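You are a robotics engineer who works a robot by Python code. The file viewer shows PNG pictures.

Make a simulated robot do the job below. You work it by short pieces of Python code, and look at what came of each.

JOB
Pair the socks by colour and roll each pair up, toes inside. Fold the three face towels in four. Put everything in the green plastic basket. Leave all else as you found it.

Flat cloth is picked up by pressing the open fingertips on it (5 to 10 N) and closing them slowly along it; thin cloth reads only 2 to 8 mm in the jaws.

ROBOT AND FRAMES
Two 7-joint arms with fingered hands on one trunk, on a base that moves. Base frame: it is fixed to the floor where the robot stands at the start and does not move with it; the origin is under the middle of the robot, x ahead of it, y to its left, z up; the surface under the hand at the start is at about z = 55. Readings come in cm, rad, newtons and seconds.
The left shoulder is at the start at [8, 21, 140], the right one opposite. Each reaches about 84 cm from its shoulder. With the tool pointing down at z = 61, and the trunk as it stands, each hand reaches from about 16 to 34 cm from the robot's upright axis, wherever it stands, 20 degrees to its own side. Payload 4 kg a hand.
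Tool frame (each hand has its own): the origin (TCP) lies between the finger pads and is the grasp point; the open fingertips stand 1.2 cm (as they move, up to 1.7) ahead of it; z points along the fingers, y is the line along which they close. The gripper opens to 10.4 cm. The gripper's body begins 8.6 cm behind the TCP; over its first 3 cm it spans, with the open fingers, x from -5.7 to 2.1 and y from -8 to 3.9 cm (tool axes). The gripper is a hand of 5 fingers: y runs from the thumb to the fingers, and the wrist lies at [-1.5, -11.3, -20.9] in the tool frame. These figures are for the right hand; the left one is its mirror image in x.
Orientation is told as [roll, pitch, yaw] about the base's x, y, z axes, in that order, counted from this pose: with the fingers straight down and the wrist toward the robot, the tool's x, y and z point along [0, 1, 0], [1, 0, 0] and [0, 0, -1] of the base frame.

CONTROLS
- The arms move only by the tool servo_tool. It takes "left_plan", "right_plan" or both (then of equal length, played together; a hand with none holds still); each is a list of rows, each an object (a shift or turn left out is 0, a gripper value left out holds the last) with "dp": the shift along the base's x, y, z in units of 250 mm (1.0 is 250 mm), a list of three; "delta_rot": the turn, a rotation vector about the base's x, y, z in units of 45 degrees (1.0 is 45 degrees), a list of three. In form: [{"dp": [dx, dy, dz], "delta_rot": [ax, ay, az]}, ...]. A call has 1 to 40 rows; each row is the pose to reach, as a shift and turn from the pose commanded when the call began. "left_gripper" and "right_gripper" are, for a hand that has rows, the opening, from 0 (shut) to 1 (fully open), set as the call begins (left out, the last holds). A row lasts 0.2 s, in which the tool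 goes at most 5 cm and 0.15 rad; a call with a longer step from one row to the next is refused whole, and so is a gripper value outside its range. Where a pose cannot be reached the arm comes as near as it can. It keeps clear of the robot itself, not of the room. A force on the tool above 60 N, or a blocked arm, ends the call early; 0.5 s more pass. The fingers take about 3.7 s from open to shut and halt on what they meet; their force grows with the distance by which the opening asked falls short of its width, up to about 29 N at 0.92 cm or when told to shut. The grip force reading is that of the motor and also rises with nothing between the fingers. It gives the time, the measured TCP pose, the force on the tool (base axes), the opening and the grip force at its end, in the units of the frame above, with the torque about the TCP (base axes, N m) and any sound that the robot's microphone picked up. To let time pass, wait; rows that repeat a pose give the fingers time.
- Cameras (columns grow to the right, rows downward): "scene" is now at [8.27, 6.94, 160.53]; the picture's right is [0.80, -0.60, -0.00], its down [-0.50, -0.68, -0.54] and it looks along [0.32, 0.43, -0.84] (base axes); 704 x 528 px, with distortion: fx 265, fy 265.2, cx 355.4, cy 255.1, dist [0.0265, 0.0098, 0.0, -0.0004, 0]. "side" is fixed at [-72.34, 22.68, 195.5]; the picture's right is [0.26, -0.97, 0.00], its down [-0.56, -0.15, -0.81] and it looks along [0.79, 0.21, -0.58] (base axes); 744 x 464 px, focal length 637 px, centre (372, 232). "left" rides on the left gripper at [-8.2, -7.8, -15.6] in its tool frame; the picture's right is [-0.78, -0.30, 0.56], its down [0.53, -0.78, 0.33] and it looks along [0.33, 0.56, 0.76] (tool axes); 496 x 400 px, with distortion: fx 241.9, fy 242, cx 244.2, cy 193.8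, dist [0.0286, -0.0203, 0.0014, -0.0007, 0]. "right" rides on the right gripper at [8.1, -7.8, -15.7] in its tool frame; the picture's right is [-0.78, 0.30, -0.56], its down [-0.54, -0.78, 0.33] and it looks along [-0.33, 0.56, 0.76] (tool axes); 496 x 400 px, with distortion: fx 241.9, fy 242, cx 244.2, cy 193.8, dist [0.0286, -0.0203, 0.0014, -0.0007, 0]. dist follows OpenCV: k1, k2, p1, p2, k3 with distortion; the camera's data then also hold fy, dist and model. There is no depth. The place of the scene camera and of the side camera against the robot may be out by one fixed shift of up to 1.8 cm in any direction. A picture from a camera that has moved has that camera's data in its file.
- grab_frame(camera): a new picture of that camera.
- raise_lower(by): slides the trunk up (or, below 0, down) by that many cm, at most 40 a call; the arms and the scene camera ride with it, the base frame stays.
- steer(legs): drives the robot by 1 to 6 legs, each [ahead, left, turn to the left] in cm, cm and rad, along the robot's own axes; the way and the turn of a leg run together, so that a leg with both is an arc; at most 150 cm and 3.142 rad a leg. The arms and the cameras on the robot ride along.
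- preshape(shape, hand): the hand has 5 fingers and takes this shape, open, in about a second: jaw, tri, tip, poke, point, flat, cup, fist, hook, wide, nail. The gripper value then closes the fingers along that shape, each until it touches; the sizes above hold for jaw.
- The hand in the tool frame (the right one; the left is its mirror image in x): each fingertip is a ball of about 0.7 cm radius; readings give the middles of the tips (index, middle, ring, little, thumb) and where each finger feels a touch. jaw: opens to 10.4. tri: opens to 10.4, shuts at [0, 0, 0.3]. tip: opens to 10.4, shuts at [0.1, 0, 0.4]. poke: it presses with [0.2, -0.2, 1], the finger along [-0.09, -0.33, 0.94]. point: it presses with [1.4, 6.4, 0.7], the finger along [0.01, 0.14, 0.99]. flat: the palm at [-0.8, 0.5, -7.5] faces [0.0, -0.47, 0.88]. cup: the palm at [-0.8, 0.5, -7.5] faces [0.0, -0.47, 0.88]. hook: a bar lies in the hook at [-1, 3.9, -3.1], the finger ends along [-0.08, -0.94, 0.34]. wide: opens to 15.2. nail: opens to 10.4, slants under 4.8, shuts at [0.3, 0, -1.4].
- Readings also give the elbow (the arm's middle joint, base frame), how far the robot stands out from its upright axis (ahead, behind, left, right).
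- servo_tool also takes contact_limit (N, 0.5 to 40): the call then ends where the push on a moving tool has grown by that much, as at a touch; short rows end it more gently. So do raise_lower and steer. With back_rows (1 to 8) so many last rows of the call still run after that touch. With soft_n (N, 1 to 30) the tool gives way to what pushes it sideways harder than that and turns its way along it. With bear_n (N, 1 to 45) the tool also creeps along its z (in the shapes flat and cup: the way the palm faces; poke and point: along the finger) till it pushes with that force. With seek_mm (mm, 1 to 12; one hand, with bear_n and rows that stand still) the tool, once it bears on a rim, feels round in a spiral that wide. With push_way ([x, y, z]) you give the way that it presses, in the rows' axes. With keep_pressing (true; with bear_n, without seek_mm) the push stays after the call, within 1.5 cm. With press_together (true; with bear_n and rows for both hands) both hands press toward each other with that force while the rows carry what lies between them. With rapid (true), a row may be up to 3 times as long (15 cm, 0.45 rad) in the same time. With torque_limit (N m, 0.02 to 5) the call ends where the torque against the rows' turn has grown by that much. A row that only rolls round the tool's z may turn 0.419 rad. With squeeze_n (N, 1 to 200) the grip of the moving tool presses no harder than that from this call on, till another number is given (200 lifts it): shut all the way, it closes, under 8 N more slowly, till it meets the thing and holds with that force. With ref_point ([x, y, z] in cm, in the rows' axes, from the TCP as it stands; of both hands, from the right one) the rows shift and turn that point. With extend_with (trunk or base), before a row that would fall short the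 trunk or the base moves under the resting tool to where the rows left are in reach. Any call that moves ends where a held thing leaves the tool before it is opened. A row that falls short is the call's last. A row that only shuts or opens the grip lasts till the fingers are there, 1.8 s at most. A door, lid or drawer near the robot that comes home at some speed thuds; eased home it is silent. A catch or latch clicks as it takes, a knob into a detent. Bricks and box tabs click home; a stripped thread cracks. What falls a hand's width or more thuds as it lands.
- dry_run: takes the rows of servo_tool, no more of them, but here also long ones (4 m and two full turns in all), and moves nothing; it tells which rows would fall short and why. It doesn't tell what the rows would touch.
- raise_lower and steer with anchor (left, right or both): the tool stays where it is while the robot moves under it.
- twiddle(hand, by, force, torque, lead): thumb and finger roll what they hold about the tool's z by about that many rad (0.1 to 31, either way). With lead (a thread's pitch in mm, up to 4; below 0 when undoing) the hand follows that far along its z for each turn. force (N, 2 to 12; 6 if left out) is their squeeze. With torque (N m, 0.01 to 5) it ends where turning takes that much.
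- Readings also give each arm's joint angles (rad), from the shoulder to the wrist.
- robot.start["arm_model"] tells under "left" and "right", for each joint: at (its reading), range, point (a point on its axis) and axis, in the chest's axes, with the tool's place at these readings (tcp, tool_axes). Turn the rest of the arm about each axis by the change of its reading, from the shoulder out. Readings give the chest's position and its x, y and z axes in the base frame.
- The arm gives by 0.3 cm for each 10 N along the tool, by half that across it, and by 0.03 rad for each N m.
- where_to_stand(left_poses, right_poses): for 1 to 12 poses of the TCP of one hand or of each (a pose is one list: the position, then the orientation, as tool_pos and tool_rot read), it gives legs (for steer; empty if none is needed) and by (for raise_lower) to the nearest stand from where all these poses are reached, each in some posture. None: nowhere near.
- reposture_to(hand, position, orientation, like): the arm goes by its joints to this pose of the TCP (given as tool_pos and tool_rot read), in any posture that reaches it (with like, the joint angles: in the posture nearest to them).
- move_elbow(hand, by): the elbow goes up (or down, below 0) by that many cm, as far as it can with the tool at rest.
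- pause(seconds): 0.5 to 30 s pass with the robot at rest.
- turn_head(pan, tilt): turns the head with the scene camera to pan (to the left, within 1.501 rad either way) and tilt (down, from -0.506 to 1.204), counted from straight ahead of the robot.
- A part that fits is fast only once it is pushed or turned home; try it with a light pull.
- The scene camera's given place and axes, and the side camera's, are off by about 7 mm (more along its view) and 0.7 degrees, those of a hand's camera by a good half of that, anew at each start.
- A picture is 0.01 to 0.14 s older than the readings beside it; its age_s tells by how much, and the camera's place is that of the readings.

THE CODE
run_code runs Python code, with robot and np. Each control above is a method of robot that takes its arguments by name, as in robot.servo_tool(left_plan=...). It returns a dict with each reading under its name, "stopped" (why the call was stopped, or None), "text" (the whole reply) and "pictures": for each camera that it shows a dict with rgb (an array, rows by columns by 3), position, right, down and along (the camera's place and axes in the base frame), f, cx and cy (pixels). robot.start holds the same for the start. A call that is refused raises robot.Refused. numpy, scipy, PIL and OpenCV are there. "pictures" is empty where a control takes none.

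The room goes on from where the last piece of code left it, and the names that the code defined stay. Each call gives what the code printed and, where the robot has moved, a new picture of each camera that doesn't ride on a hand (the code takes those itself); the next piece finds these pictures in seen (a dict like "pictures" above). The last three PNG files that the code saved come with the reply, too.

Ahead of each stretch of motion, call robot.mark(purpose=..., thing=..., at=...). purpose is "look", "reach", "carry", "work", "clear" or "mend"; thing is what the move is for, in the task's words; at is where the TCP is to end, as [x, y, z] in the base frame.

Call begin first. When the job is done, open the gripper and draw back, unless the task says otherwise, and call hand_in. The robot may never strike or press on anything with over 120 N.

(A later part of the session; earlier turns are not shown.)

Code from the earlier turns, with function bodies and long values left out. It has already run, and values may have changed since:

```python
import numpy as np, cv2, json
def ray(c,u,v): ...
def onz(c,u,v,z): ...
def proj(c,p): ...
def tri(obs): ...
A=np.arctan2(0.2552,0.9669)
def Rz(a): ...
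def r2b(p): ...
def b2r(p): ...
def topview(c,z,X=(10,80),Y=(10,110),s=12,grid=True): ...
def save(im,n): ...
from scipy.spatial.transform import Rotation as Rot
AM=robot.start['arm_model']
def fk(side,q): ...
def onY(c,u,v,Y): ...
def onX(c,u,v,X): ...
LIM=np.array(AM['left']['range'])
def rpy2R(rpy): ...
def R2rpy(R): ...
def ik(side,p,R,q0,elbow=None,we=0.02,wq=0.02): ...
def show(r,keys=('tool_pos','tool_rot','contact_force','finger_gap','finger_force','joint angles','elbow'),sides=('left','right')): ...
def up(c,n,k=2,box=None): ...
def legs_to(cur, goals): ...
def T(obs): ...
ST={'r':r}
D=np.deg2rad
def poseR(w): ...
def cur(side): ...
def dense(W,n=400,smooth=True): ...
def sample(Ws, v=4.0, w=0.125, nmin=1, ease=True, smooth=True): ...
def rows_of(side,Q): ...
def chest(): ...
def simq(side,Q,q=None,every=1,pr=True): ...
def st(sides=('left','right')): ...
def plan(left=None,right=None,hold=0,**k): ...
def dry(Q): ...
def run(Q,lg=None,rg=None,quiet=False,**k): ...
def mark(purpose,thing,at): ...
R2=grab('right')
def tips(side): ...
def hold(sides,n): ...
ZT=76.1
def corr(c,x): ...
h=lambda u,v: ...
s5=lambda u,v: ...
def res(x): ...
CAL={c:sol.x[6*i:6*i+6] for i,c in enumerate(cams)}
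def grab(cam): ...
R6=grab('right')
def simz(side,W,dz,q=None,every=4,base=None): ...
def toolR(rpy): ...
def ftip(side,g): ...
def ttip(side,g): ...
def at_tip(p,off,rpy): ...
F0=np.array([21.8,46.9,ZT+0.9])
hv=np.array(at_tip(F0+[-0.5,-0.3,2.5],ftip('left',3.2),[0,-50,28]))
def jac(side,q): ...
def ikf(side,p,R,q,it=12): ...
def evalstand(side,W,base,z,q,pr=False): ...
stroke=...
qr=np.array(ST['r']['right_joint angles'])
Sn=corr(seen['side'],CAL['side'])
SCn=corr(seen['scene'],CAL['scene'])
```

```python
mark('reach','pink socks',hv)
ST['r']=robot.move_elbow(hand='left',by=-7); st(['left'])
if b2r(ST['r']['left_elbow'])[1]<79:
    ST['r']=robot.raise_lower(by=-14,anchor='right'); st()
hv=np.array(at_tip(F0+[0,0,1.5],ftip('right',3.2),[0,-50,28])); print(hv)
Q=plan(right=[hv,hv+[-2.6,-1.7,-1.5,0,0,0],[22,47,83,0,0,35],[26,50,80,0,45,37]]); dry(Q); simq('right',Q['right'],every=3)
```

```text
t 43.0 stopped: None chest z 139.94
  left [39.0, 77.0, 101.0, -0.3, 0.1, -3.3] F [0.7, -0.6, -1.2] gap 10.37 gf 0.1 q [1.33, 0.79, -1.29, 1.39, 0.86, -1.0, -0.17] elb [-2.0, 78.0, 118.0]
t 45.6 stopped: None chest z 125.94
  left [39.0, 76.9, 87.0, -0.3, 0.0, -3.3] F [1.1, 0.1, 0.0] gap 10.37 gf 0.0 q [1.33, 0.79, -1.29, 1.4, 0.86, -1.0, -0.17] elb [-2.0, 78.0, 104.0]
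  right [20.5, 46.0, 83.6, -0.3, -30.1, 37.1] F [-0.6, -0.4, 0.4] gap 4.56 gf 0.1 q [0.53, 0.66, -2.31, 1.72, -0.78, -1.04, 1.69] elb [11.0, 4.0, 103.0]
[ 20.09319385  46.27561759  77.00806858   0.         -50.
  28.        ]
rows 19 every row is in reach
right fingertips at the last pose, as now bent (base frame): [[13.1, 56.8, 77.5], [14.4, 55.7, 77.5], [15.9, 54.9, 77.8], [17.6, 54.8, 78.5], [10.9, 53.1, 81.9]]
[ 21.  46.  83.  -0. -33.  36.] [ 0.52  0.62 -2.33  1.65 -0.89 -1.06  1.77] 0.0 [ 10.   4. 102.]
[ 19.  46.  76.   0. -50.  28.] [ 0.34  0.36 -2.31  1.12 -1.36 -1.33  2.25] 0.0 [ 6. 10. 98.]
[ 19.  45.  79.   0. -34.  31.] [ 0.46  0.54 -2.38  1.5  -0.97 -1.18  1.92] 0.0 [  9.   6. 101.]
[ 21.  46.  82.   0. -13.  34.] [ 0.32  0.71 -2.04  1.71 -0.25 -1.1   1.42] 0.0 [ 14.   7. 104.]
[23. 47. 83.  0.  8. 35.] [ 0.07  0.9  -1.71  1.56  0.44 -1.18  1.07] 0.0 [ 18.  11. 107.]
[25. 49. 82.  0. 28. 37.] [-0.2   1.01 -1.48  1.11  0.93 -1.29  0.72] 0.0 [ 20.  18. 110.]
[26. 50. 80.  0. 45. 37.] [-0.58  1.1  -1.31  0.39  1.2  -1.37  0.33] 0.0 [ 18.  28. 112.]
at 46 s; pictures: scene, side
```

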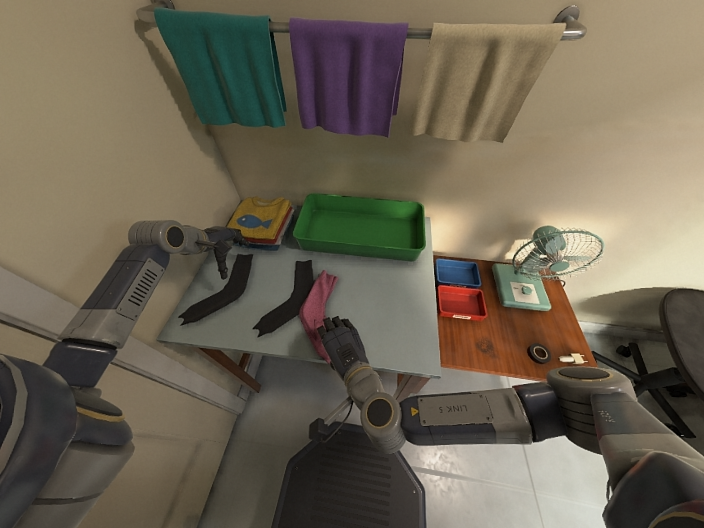

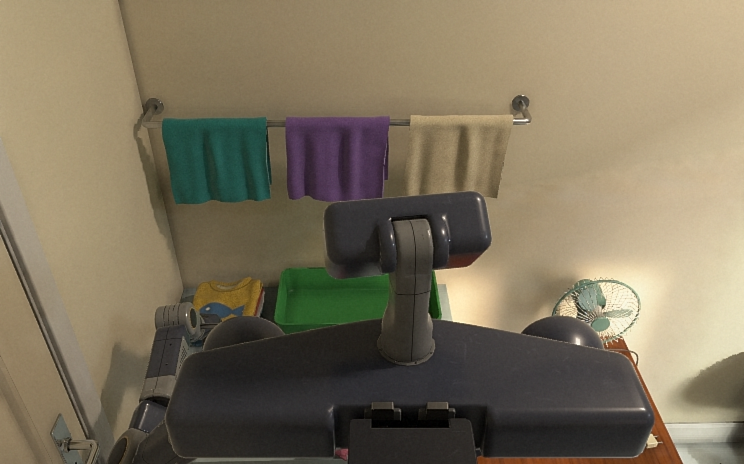

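```python
g=5.3
w1=at_tip(F0+[-0.5,-0.3,3.5],ftip('right',g),[0,-35,32]); w2=at_tip(F0+[0,0,0.9],ftip('right',g),[0,-36,30])
mark('reach','toe of the pink socks',w2)
run(plan(right=[w1,w2],v=2),rg=g)
print(b2r(tips('right')).round(1))
R9=grab('right'); up(R9,'a.png',4,(110,130,360,330))
```

```text
t 47.4 stopped: None chest z 125.97
  right [19.1, 45.6, 76.2, 0.1, -35.8, 29.9] F [0.6, -0.2, 0.4] gap 5.3 gf 0.1 q [0.5, 0.45, -2.38, 1.37, -1.1, -1.14, 2.01] elb [7.0, 7.0, 100.0]
[[21.4 47.6 77.9]
 [22.2 46.1 77.8]
 [22.9 44.5 78.1]
 [23.2 43.1 79.2]
 [16.8 44.3 73.9]]
at 47 s; pictures: scene, side, a.png
```

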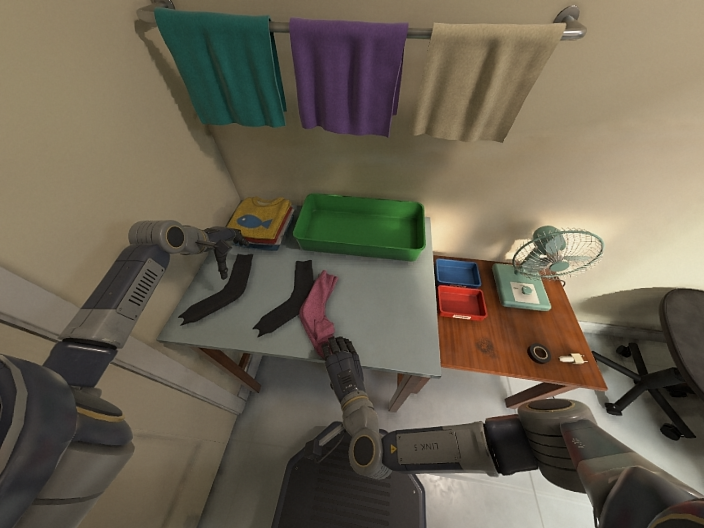

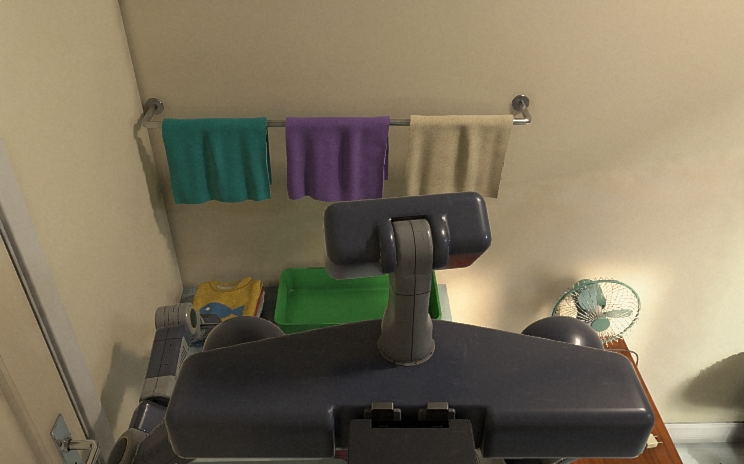

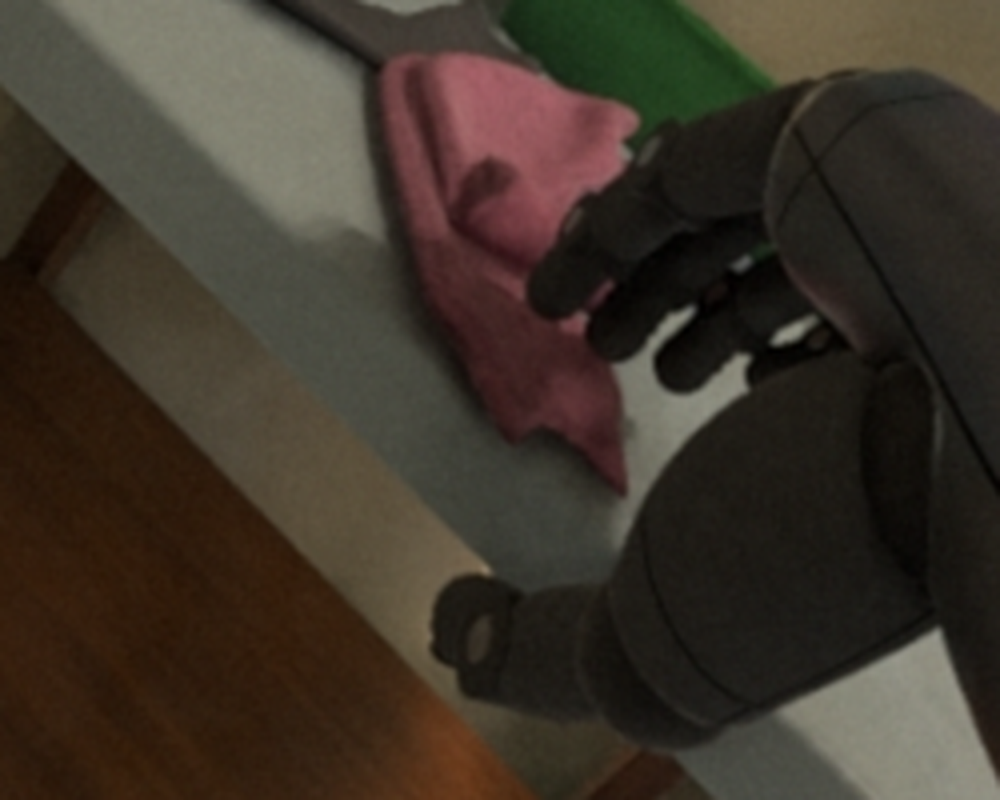

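```python
ZF=76.85
mark('work','pink socks',[17.5,44,75])
Fa=np.array([21.75,46.85,ZF]); Fb=np.array([19.1,44.85,ZF])
W=[at_tip(Fa,ftip('right',g),[0,-36,30]),at_tip((Fa+Fb)/2,ftip('right',g),[0,-43,30]),at_tip(Fb,ftip('right',g),[0,-50,30])]
Q=plan(right=W,v=0.6,w=0.06,smooth=False); run(Q)
print(b2r(tips('right')).round(1)); print([l for l in ST['r']['text'].split('\n') if 'touch' in l or 'feel' in l])
R9=grab('right'); up(R9,'a.png',4,(110,130,360,330))
```

```text
t 49.4 stopped: None chest z 125.97
  right [16.8, 43.9, 74.5, -0.3, -50.4, 30.2] F [0.8, -0.2, 0.2] gap 5.34 gf 0.1 q [0.43, 0.35, -2.49, 1.08, -1.39, -1.4, 2.33] elb [5.0, 9.0, 98.0]
[[18.6 45.6 76.9]
 [19.4 44.1 76.9]
 [20.  42.5 77.1]
 [20.1 40.9 78.1]
 [15.1 42.9 71.6]]
[]
at 49 s; pictures: scene, side, a.png
```

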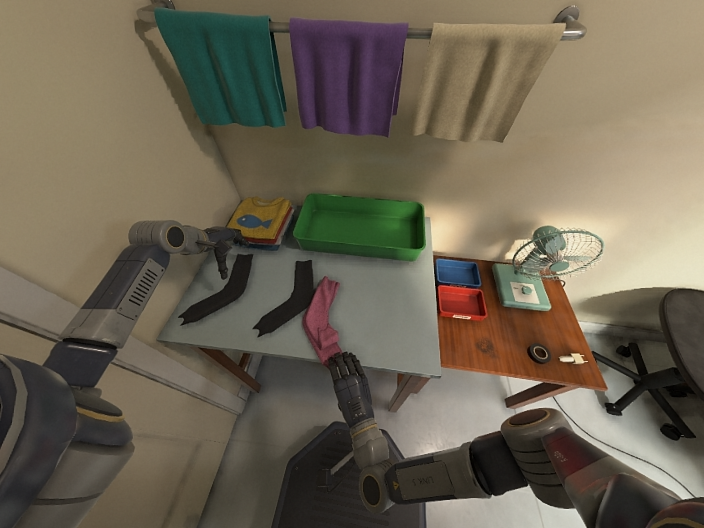

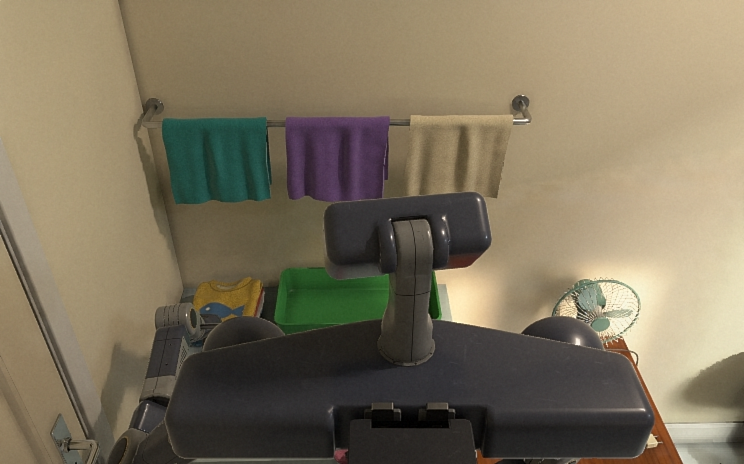

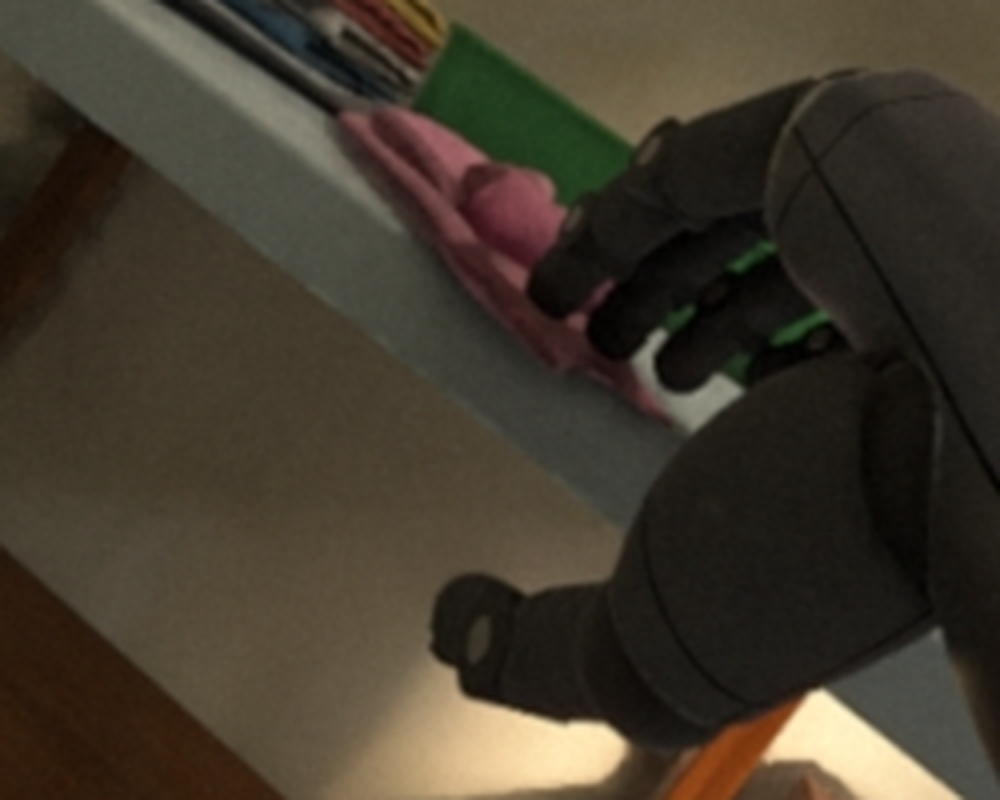

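```python
def close_rows(side,g0,Fs,rpy,g1=0.0,n_extra=1,rate=0.56):
    # Fs: key positions of the finger tip middle over the closing
    n=int(np.ceil((g0-g1)/rate)); Fs=np.array(Fs,float); out=[]
    for i in range(1,n+1):
        t=i/n*(len(Fs)-1); F=np.array([np.interp(t,np.arange(len(Fs)),Fs[:,k]) for k in range(3)])
        out.append(at_tip(F,ftip(side,max(g1,g0-rate*i)),rpy))
    return {side:np.array(out+[out[-1]]*n_extra)}
Q=close_rows('right',5.3,[[19.0,44.85,76.9],[18.3,44.3,76.9],[18.3,44.3,77.5]],[0,-50,30],n_extra=2)
run(Q,rg=0,squeeze_n=10)
print(b2r(tips('right')).round(1))
R10=grab('right'); up(R10,'a.png',4,(110,130,360,330)); SC10=grab('scene'); up(SC10,'c.png',6,(250,250,400,400))
```

```text
t 52.0 stopped: None chest z 125.97
  right [17.5, 44.1, 77.2, -0.1, -49.8, 30.0] F [-0.5, -1.6, -0.9] gap 0.0 gf 9.5 q [0.46, 0.42, -2.52, 1.22, -1.34, -1.4, 2.24] elb [7.0, 8.0, 99.0]
[[17.6 44.8 77.2]
 [18.5 43.3 77. ]
 [19.  41.7 77.2]
 [18.9 39.9 78.1]
 [17.4 44.  76.2]]
at 52 s; pictures: scene, side, a.png, c.png
```

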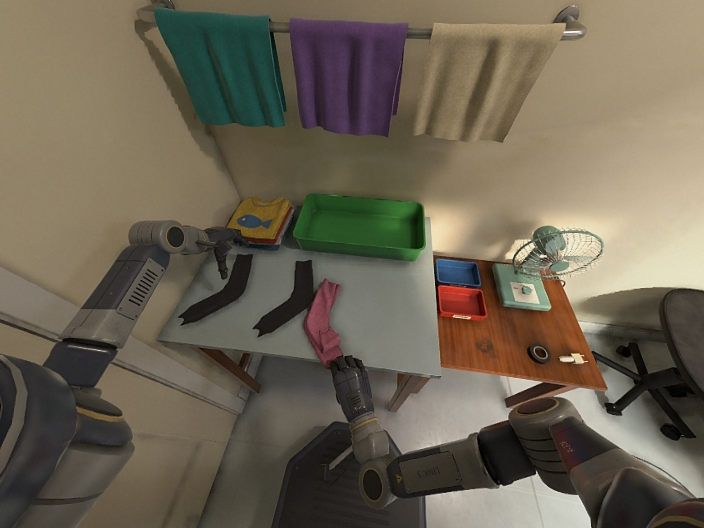

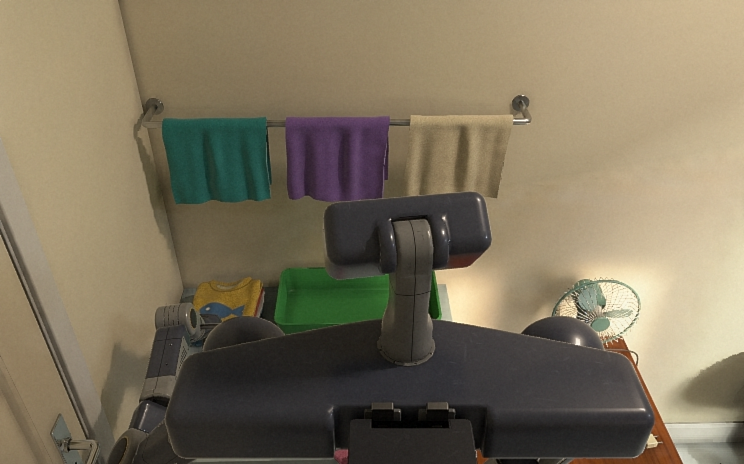

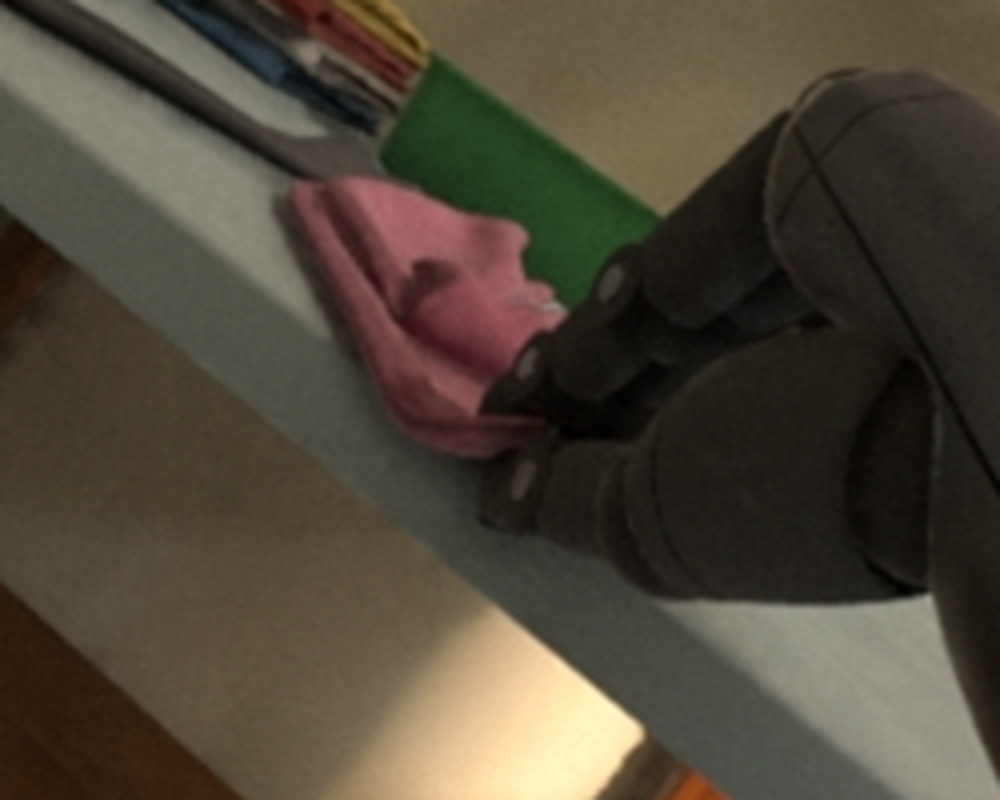

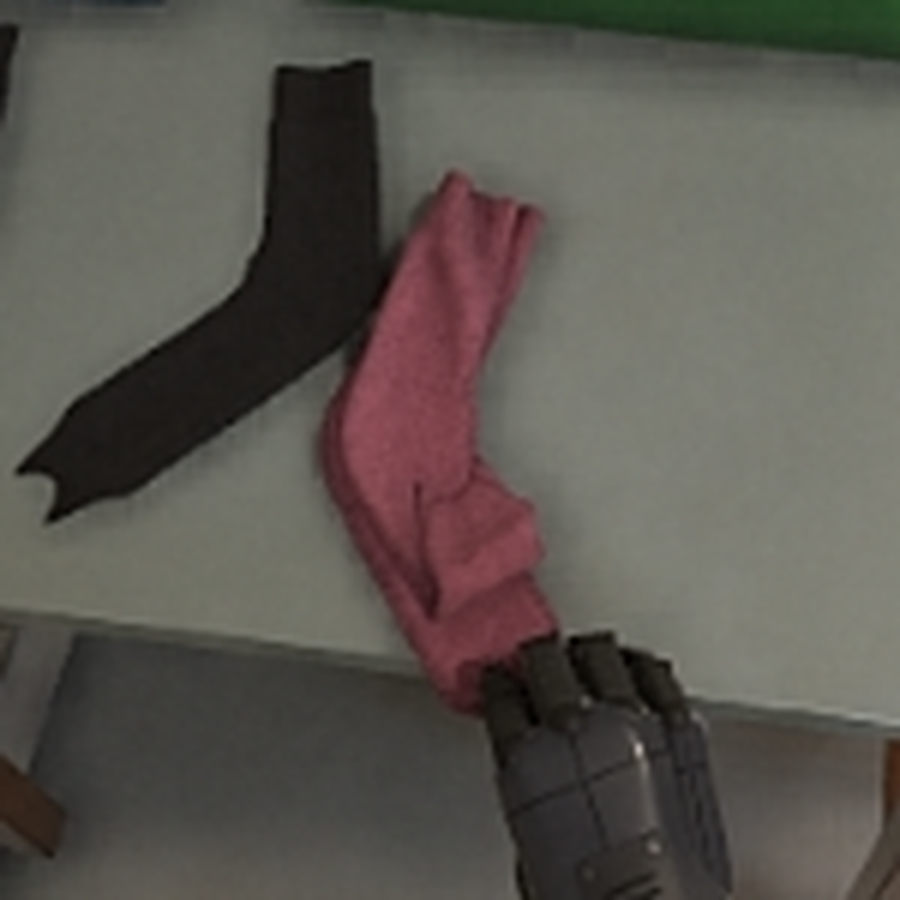

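```python
print('upper fold',b2r(onz(SC10,250+487/6,250+590/6,77.2)).round(1),'flap end',b2r(onz(SC10,250+450/6,250+490/6,77.5)).round(1))
PP=np.array([-0.2,-0.15,0.38])   # pinch point in the right tool frame
def arc(side,P0,yaw,pts,off=PP):
    uu=np.array([np.cos(D(yaw)),np.sin(D(yaw)),0]); W=[]
    for p in pts:
        s_,h_,pit=p[:3]; yw=p[3] if len(p)>3 else yaw
        W.append(at_tip(np.array([P0[0],P0[1],ZT])+s_*uu+[0,0,h_],off,[0,pit,yw]))
    return W
Pn=cur('right')[:3]+toolR(cur('right')[3:])@PP; print(Pn)
W=arc('right',Pn,35,[(1.0,2.2,-35,31),(3.2,3.5,-5,33),(5.6,3.5,25,35),(7.4,2.6,45,35)])
mark('work','pink socks',W[-1])
Q=plan(right=W,v=1.5); run(Q)
R10=grab('right'); up(R10,'a.png',4,(110,130,360,330)); SC10=grab('scene'); up(SC10,'c.png',6,(250,250,400,400))
```

```text
upper fold [21.2 46.1 77.2] flap end [25.2 48.6 77.5]
[17.77675923 44.00404402 76.86038176]
t 56.0 stopped: None chest z 125.97
  right [24.1, 48.7, 78.9, 0.1, 44.7, 35.1] F [-2.3, 0.6, 2.4] gap 0.0 gf 9.9 q [-0.47, 1.0, -1.23, 0.62, 1.03, -1.4, 0.46] elb [18.0, 25.0, 109.0]
at 56 s; pictures: scene, side, a.png, c.png
```

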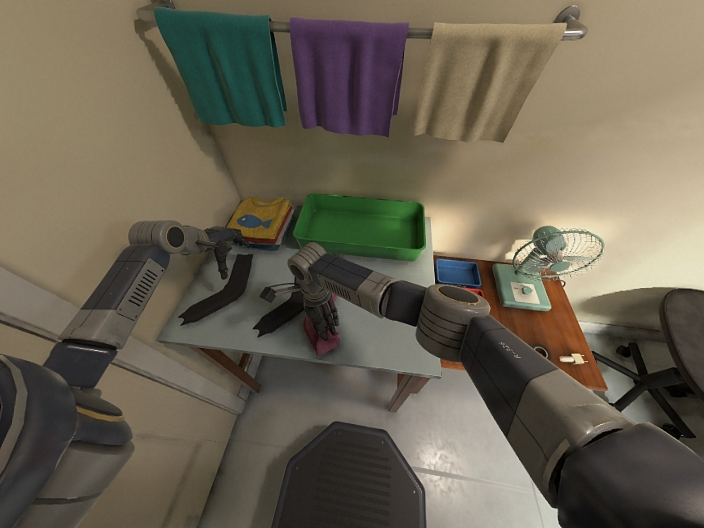

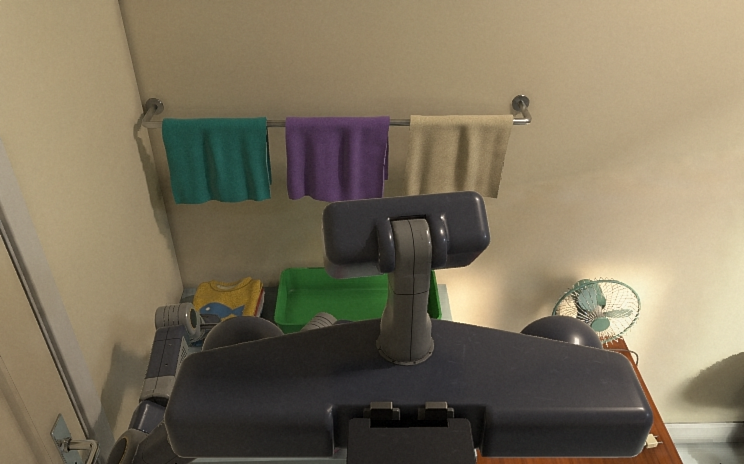

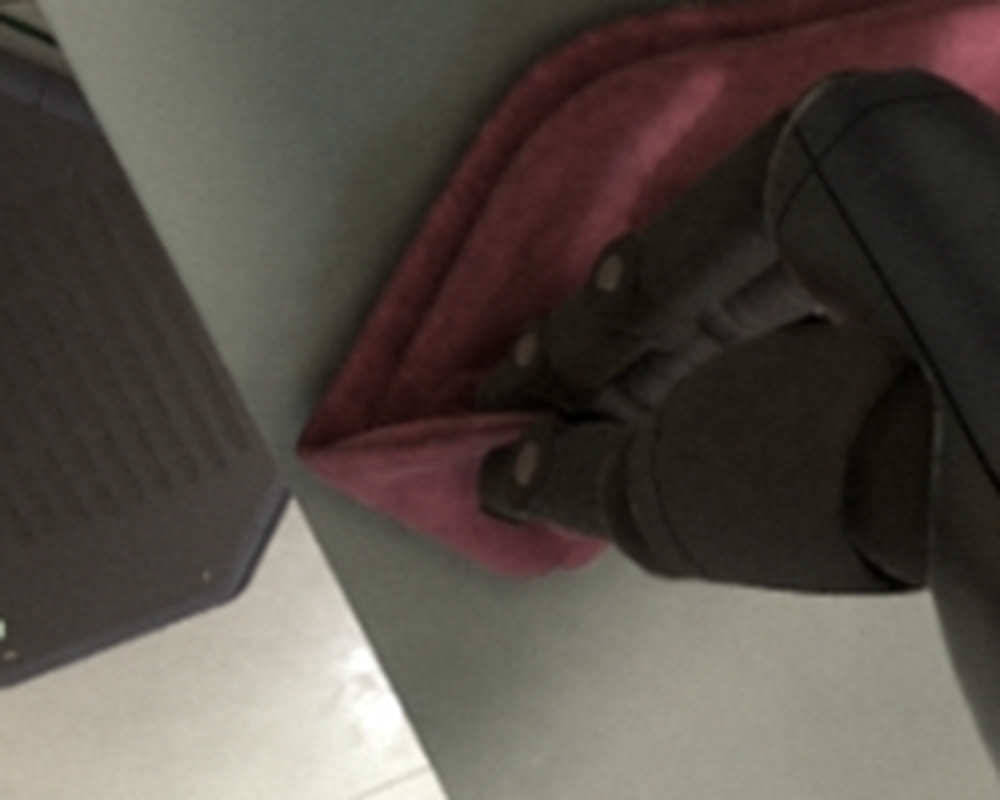

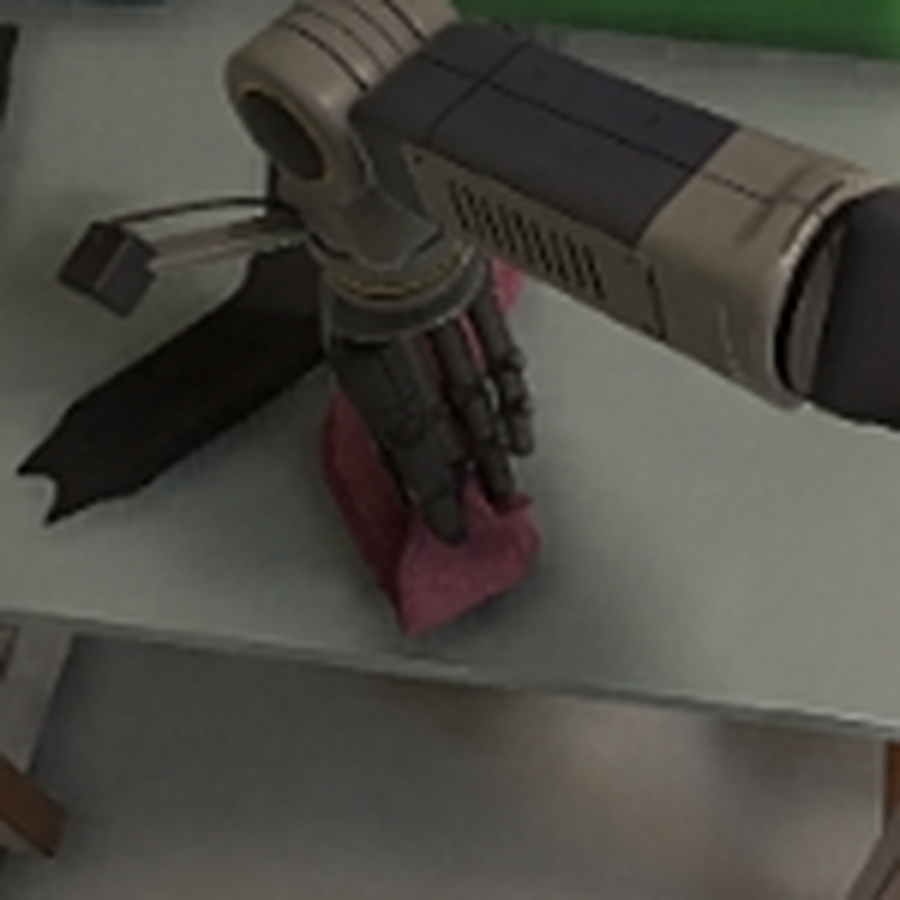

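```python
uu=np.array([np.cos(D(35)),np.sin(D(35)),0])
c=cur('right'); Fnow=c[:3]+toolR(c[3:])@ftip('right',0)
rp=[0,45,35]
W=[at_tip(Fnow+0.3*uu+[0,0,-0.3],ftip('right',1.0),rp),at_tip(Fnow+0.9*uu+[0,0,-0.3],ftip('right',2.0),rp),at_tip(Fnow+1.8*uu+[0,0,-0.1],ftip('right',3.0),[0,42,35]),at_tip(Fnow+2.8*uu+[0,0,0.8],ftip('right',4.0),[0,36,35])]
Q1=np.array([at_tip(Fnow+0.1*uu+[0,0,-0.15],ftip('right',0.4),rp)]+[x for a,b in zip(W[:-1],W[1:]) for x in (a,(np.array(a)+np.array(b))/2)]+[W[-1]])
Q2=sample({'right':[W[-1],at_tip(Fnow+2.2*uu+[0,0,4],ftip('right',5.3),[0,10,33]),at_tip(Fnow-0.5*uu+[0,0,4.5],ftip('right',5.3),[0,-25,30])]},v=2)['right']
mark('clear','pink socks',Q2[-1])
run({'right':np.vstack([Q1,Q2])},rg=5.3)
R11=grab('right'); up(R11,'a.png',4,(110,150,360,350)); SC11=grab('scene'); up(SC11,'c.png',6,(250,250,400,400))
save(np.hstack([topview(R11,76.3,X=(14,40),Y=(36,60),s=25),topview(R11,77.8,X=(14,40),Y=(36,60),s=25)]),'b.png')
```

```text
t 60.1 stopped: None chest z 125.92
  right [21.1, 46.9, 81.5, 0.0, -24.8, 29.8] F [-0.7, -0.6, -0.4] gap 5.42 gf 0.1 q [0.42, 0.55, -2.14, 1.64, -0.67, -1.11, 1.59] elb [9.0, 7.0, 101.0]
at 60 s; pictures: scene, side, a.png, c.png, b.png
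```

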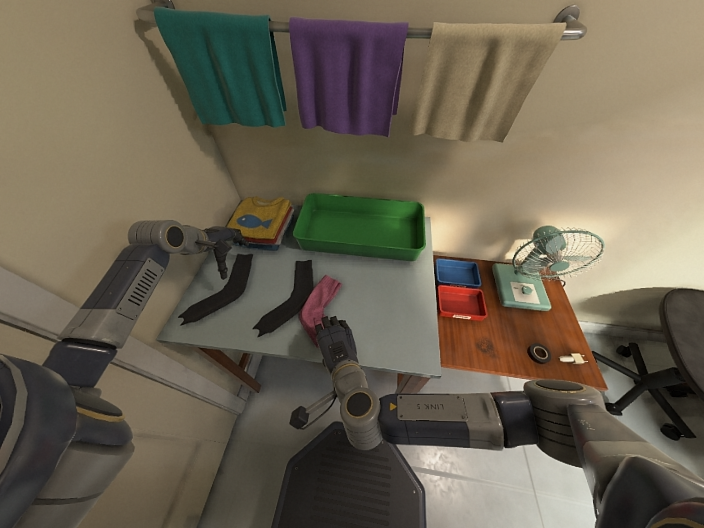

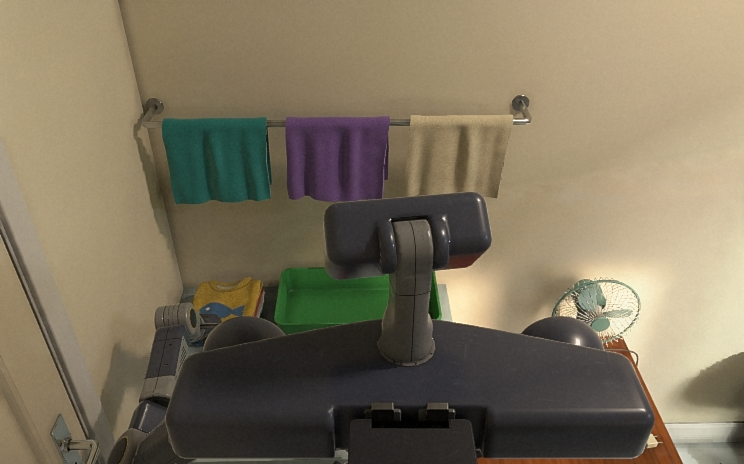

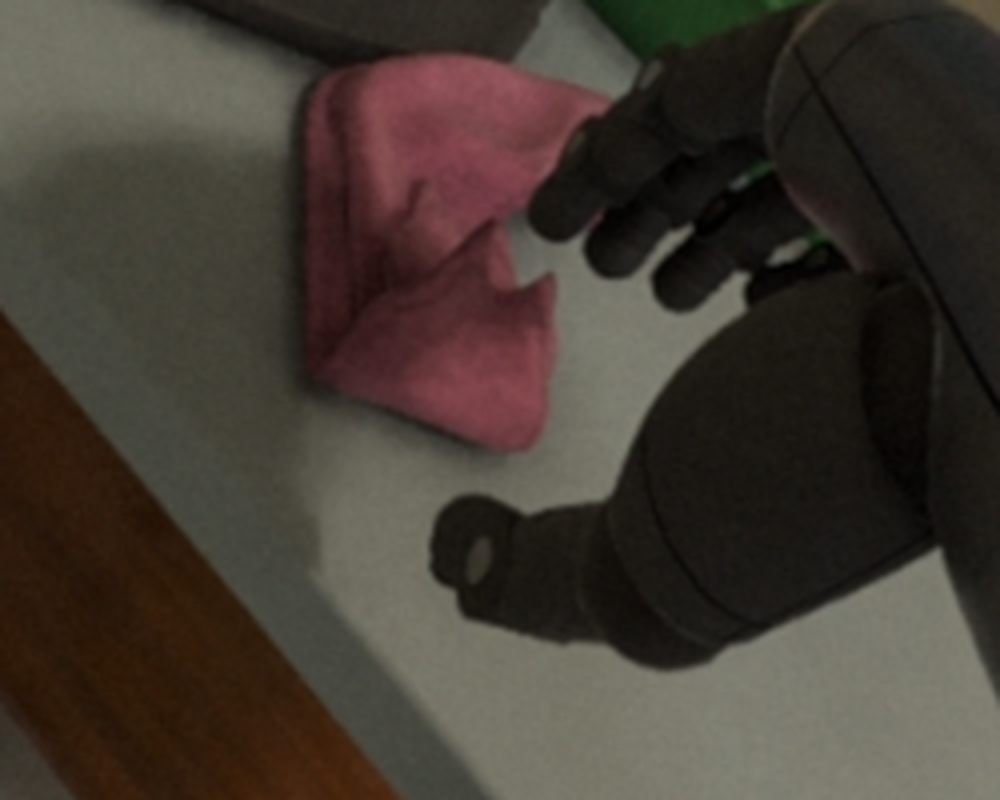

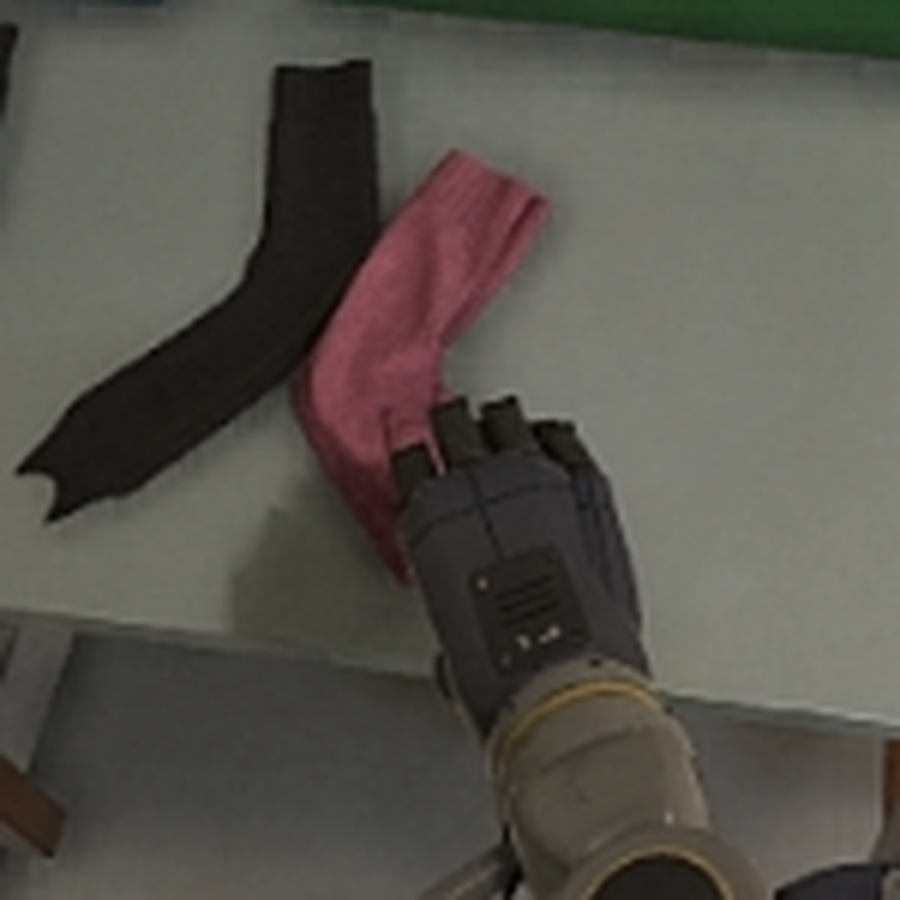

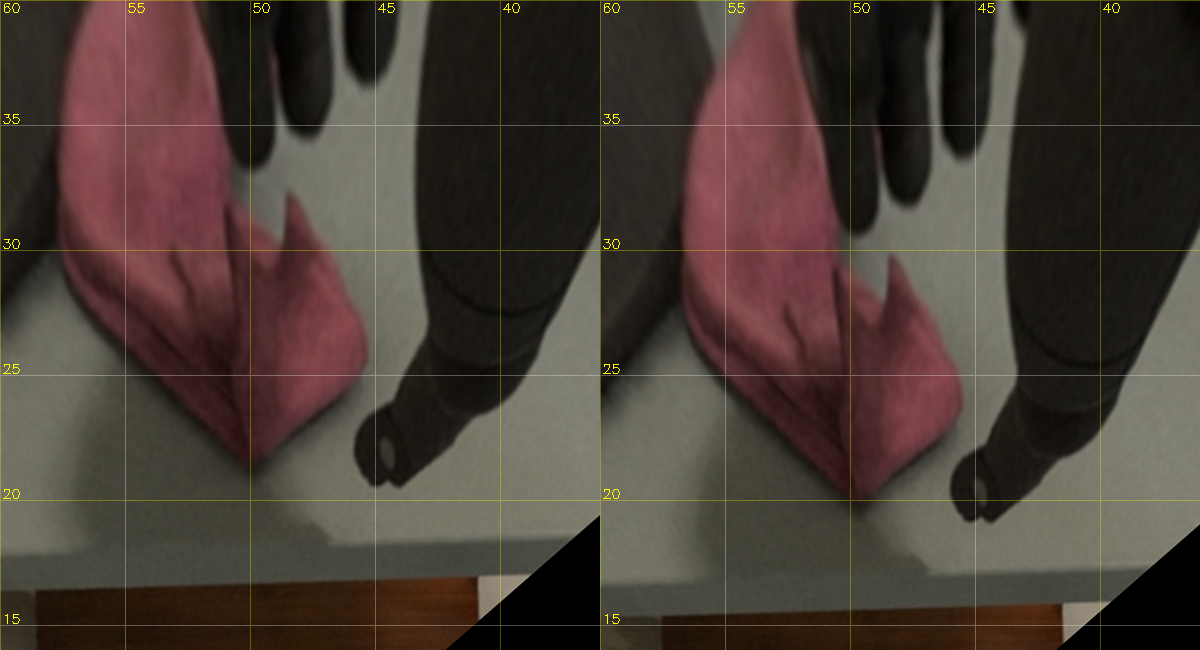

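```python
g=5.4
Fa=np.array([24.7,49.1,ZT+0.9])
mark('reach','pink socks',Fa)
run(plan(right=[at_tip(Fa+[0,0,2.2],ftip('right',g),[0,2,36])],v=2),quiet=True)
run(plan(right=[at_tip(Fa,ftip('right',g),[0,2,36])],v=0.45,ease=False),contact_limit=5)
print(b2r(tips('right')).round(2))
R12=grab('right'); up(R12,'a.png',4,(110,150,360,350))
```

```text
t 63.5 stopped: stopped in row 5 (right hand): the force on the tool changed by as much as was asked; the commanded pose now lies on the row's line, as far along as the tool got chest z 125.94
  right [21.9, 47.3, 78.0, 0.2, 1.5, 36.1] F [-0.4, -1.5, 2.0] gap 5.34 gf 0.1 q [0.18, 0.69, -1.78, 1.51, 0.13, -1.04, 1.09] elb [14.0, 10.0, 103.0]
[[24.17 49.67 77.45]
 [25.22 48.42 77.48]
 [26.22 47.2  77.85]
 [27.28 46.12 79.11]
 [19.12 45.28 77.67]]
at 63 s; pictures: scene, side, a.png
```

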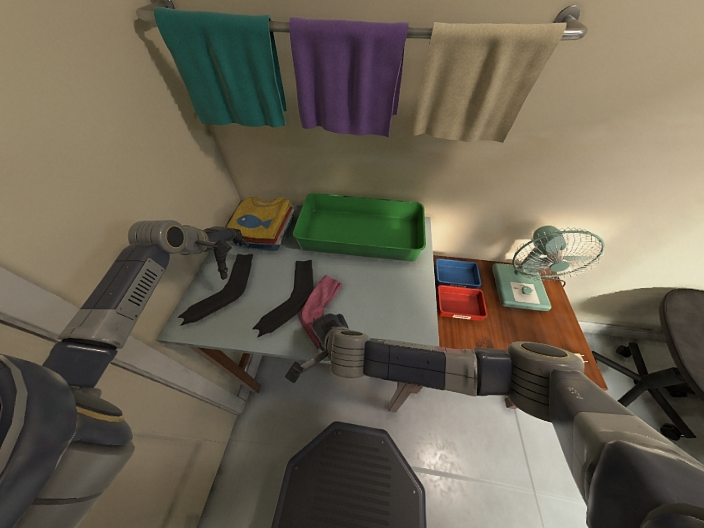

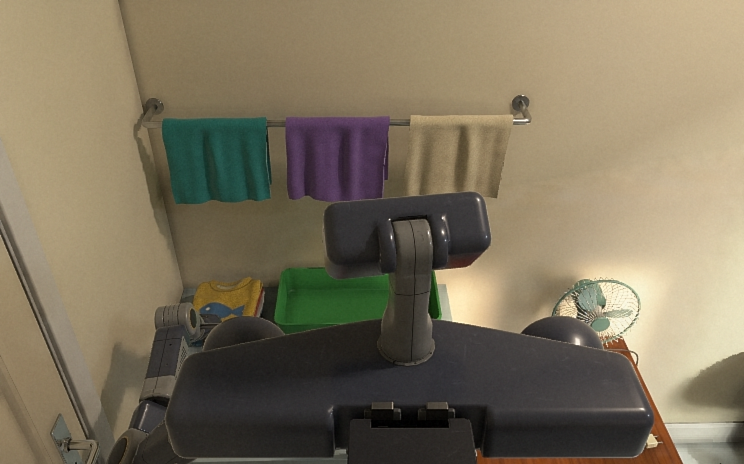

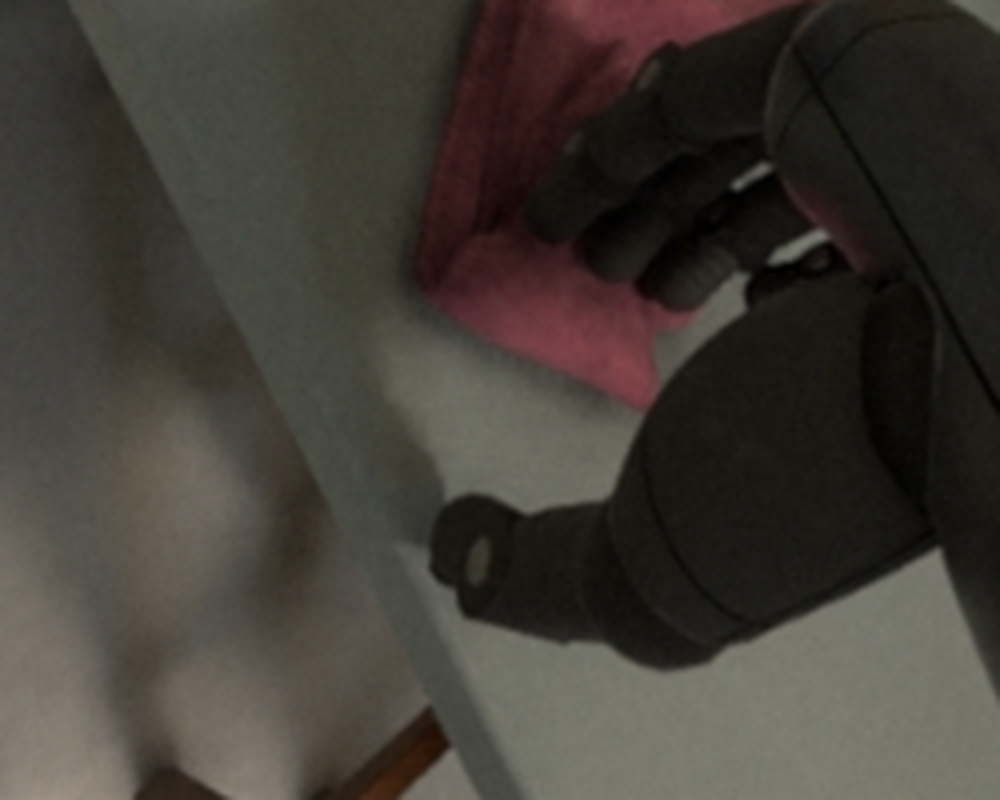

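```python
g=5.35; zf=77.5
uu=np.array([np.cos(D(38)),np.sin(D(38)),0])
Fa=np.array([25.7,49.4,zf]); s_end=(Fa[0]-19.0)/uu[0]
fp=ftip('right',g)
W=[at_tip([24.9,49.1,zf+0.9],fp,[0,2,36]),at_tip(Fa+[0,0,0.9],fp,[0,2,36]),at_tip(Fa,fp,[0,2,36]),at_tip(Fa-3.4*uu,fp,[0,-2,36]),at_tip(Fa-5.8*uu,fp,[0,-28,34]),at_tip(Fa-s_end*uu,fp,[0,-50,33])]
mark('work','pink socks',W[-1])
Qa=plan(right=W[:3],v=0.7,ease=False,smooth=False)['right']
ss=np.linspace(0,s_end,11)[1:]
Qb=np.array([at_tip(Fa-s_*uu,fp,[0,np.interp(s_,[0,3.2,s_end],[2,-3,-50]),np.interp(s_,[0,s_end],[36,33])]) for s_ in np.concatenate([np.linspace(0,3.2,4)[1:],np.linspace(3.2,s_end,8)[1:]])])
run({'right':np.vstack([Qa,Qb])})
print(b2r(tips('right')).round(2))
R12=grab('right'); up(R12,'a.png',4,(110,130,360,330)); SC12=grab('scene'); up(SC12,'c.png',6,(250,250,400,400))
```

```text
t 66.8 stopped: None chest z 125.93
  right [16.7, 43.0, 75.2, 0.3, -49.7, 32.3] F [-0.5, -0.3, 0.5] gap 5.32 gf 0.0 q [0.26, 0.48, -2.56, 1.16, -1.19, -1.5, 2.37] elb [10.0, 10.0, 100.0]
[[18.42 44.73 77.39]
 [19.35 43.41 77.51]
 [19.97 41.92 77.79]
 [20.07 40.2  78.75]
 [15.05 41.92 72.33]]
at 67 s; pictures: scene, side, a.png, c.png
```

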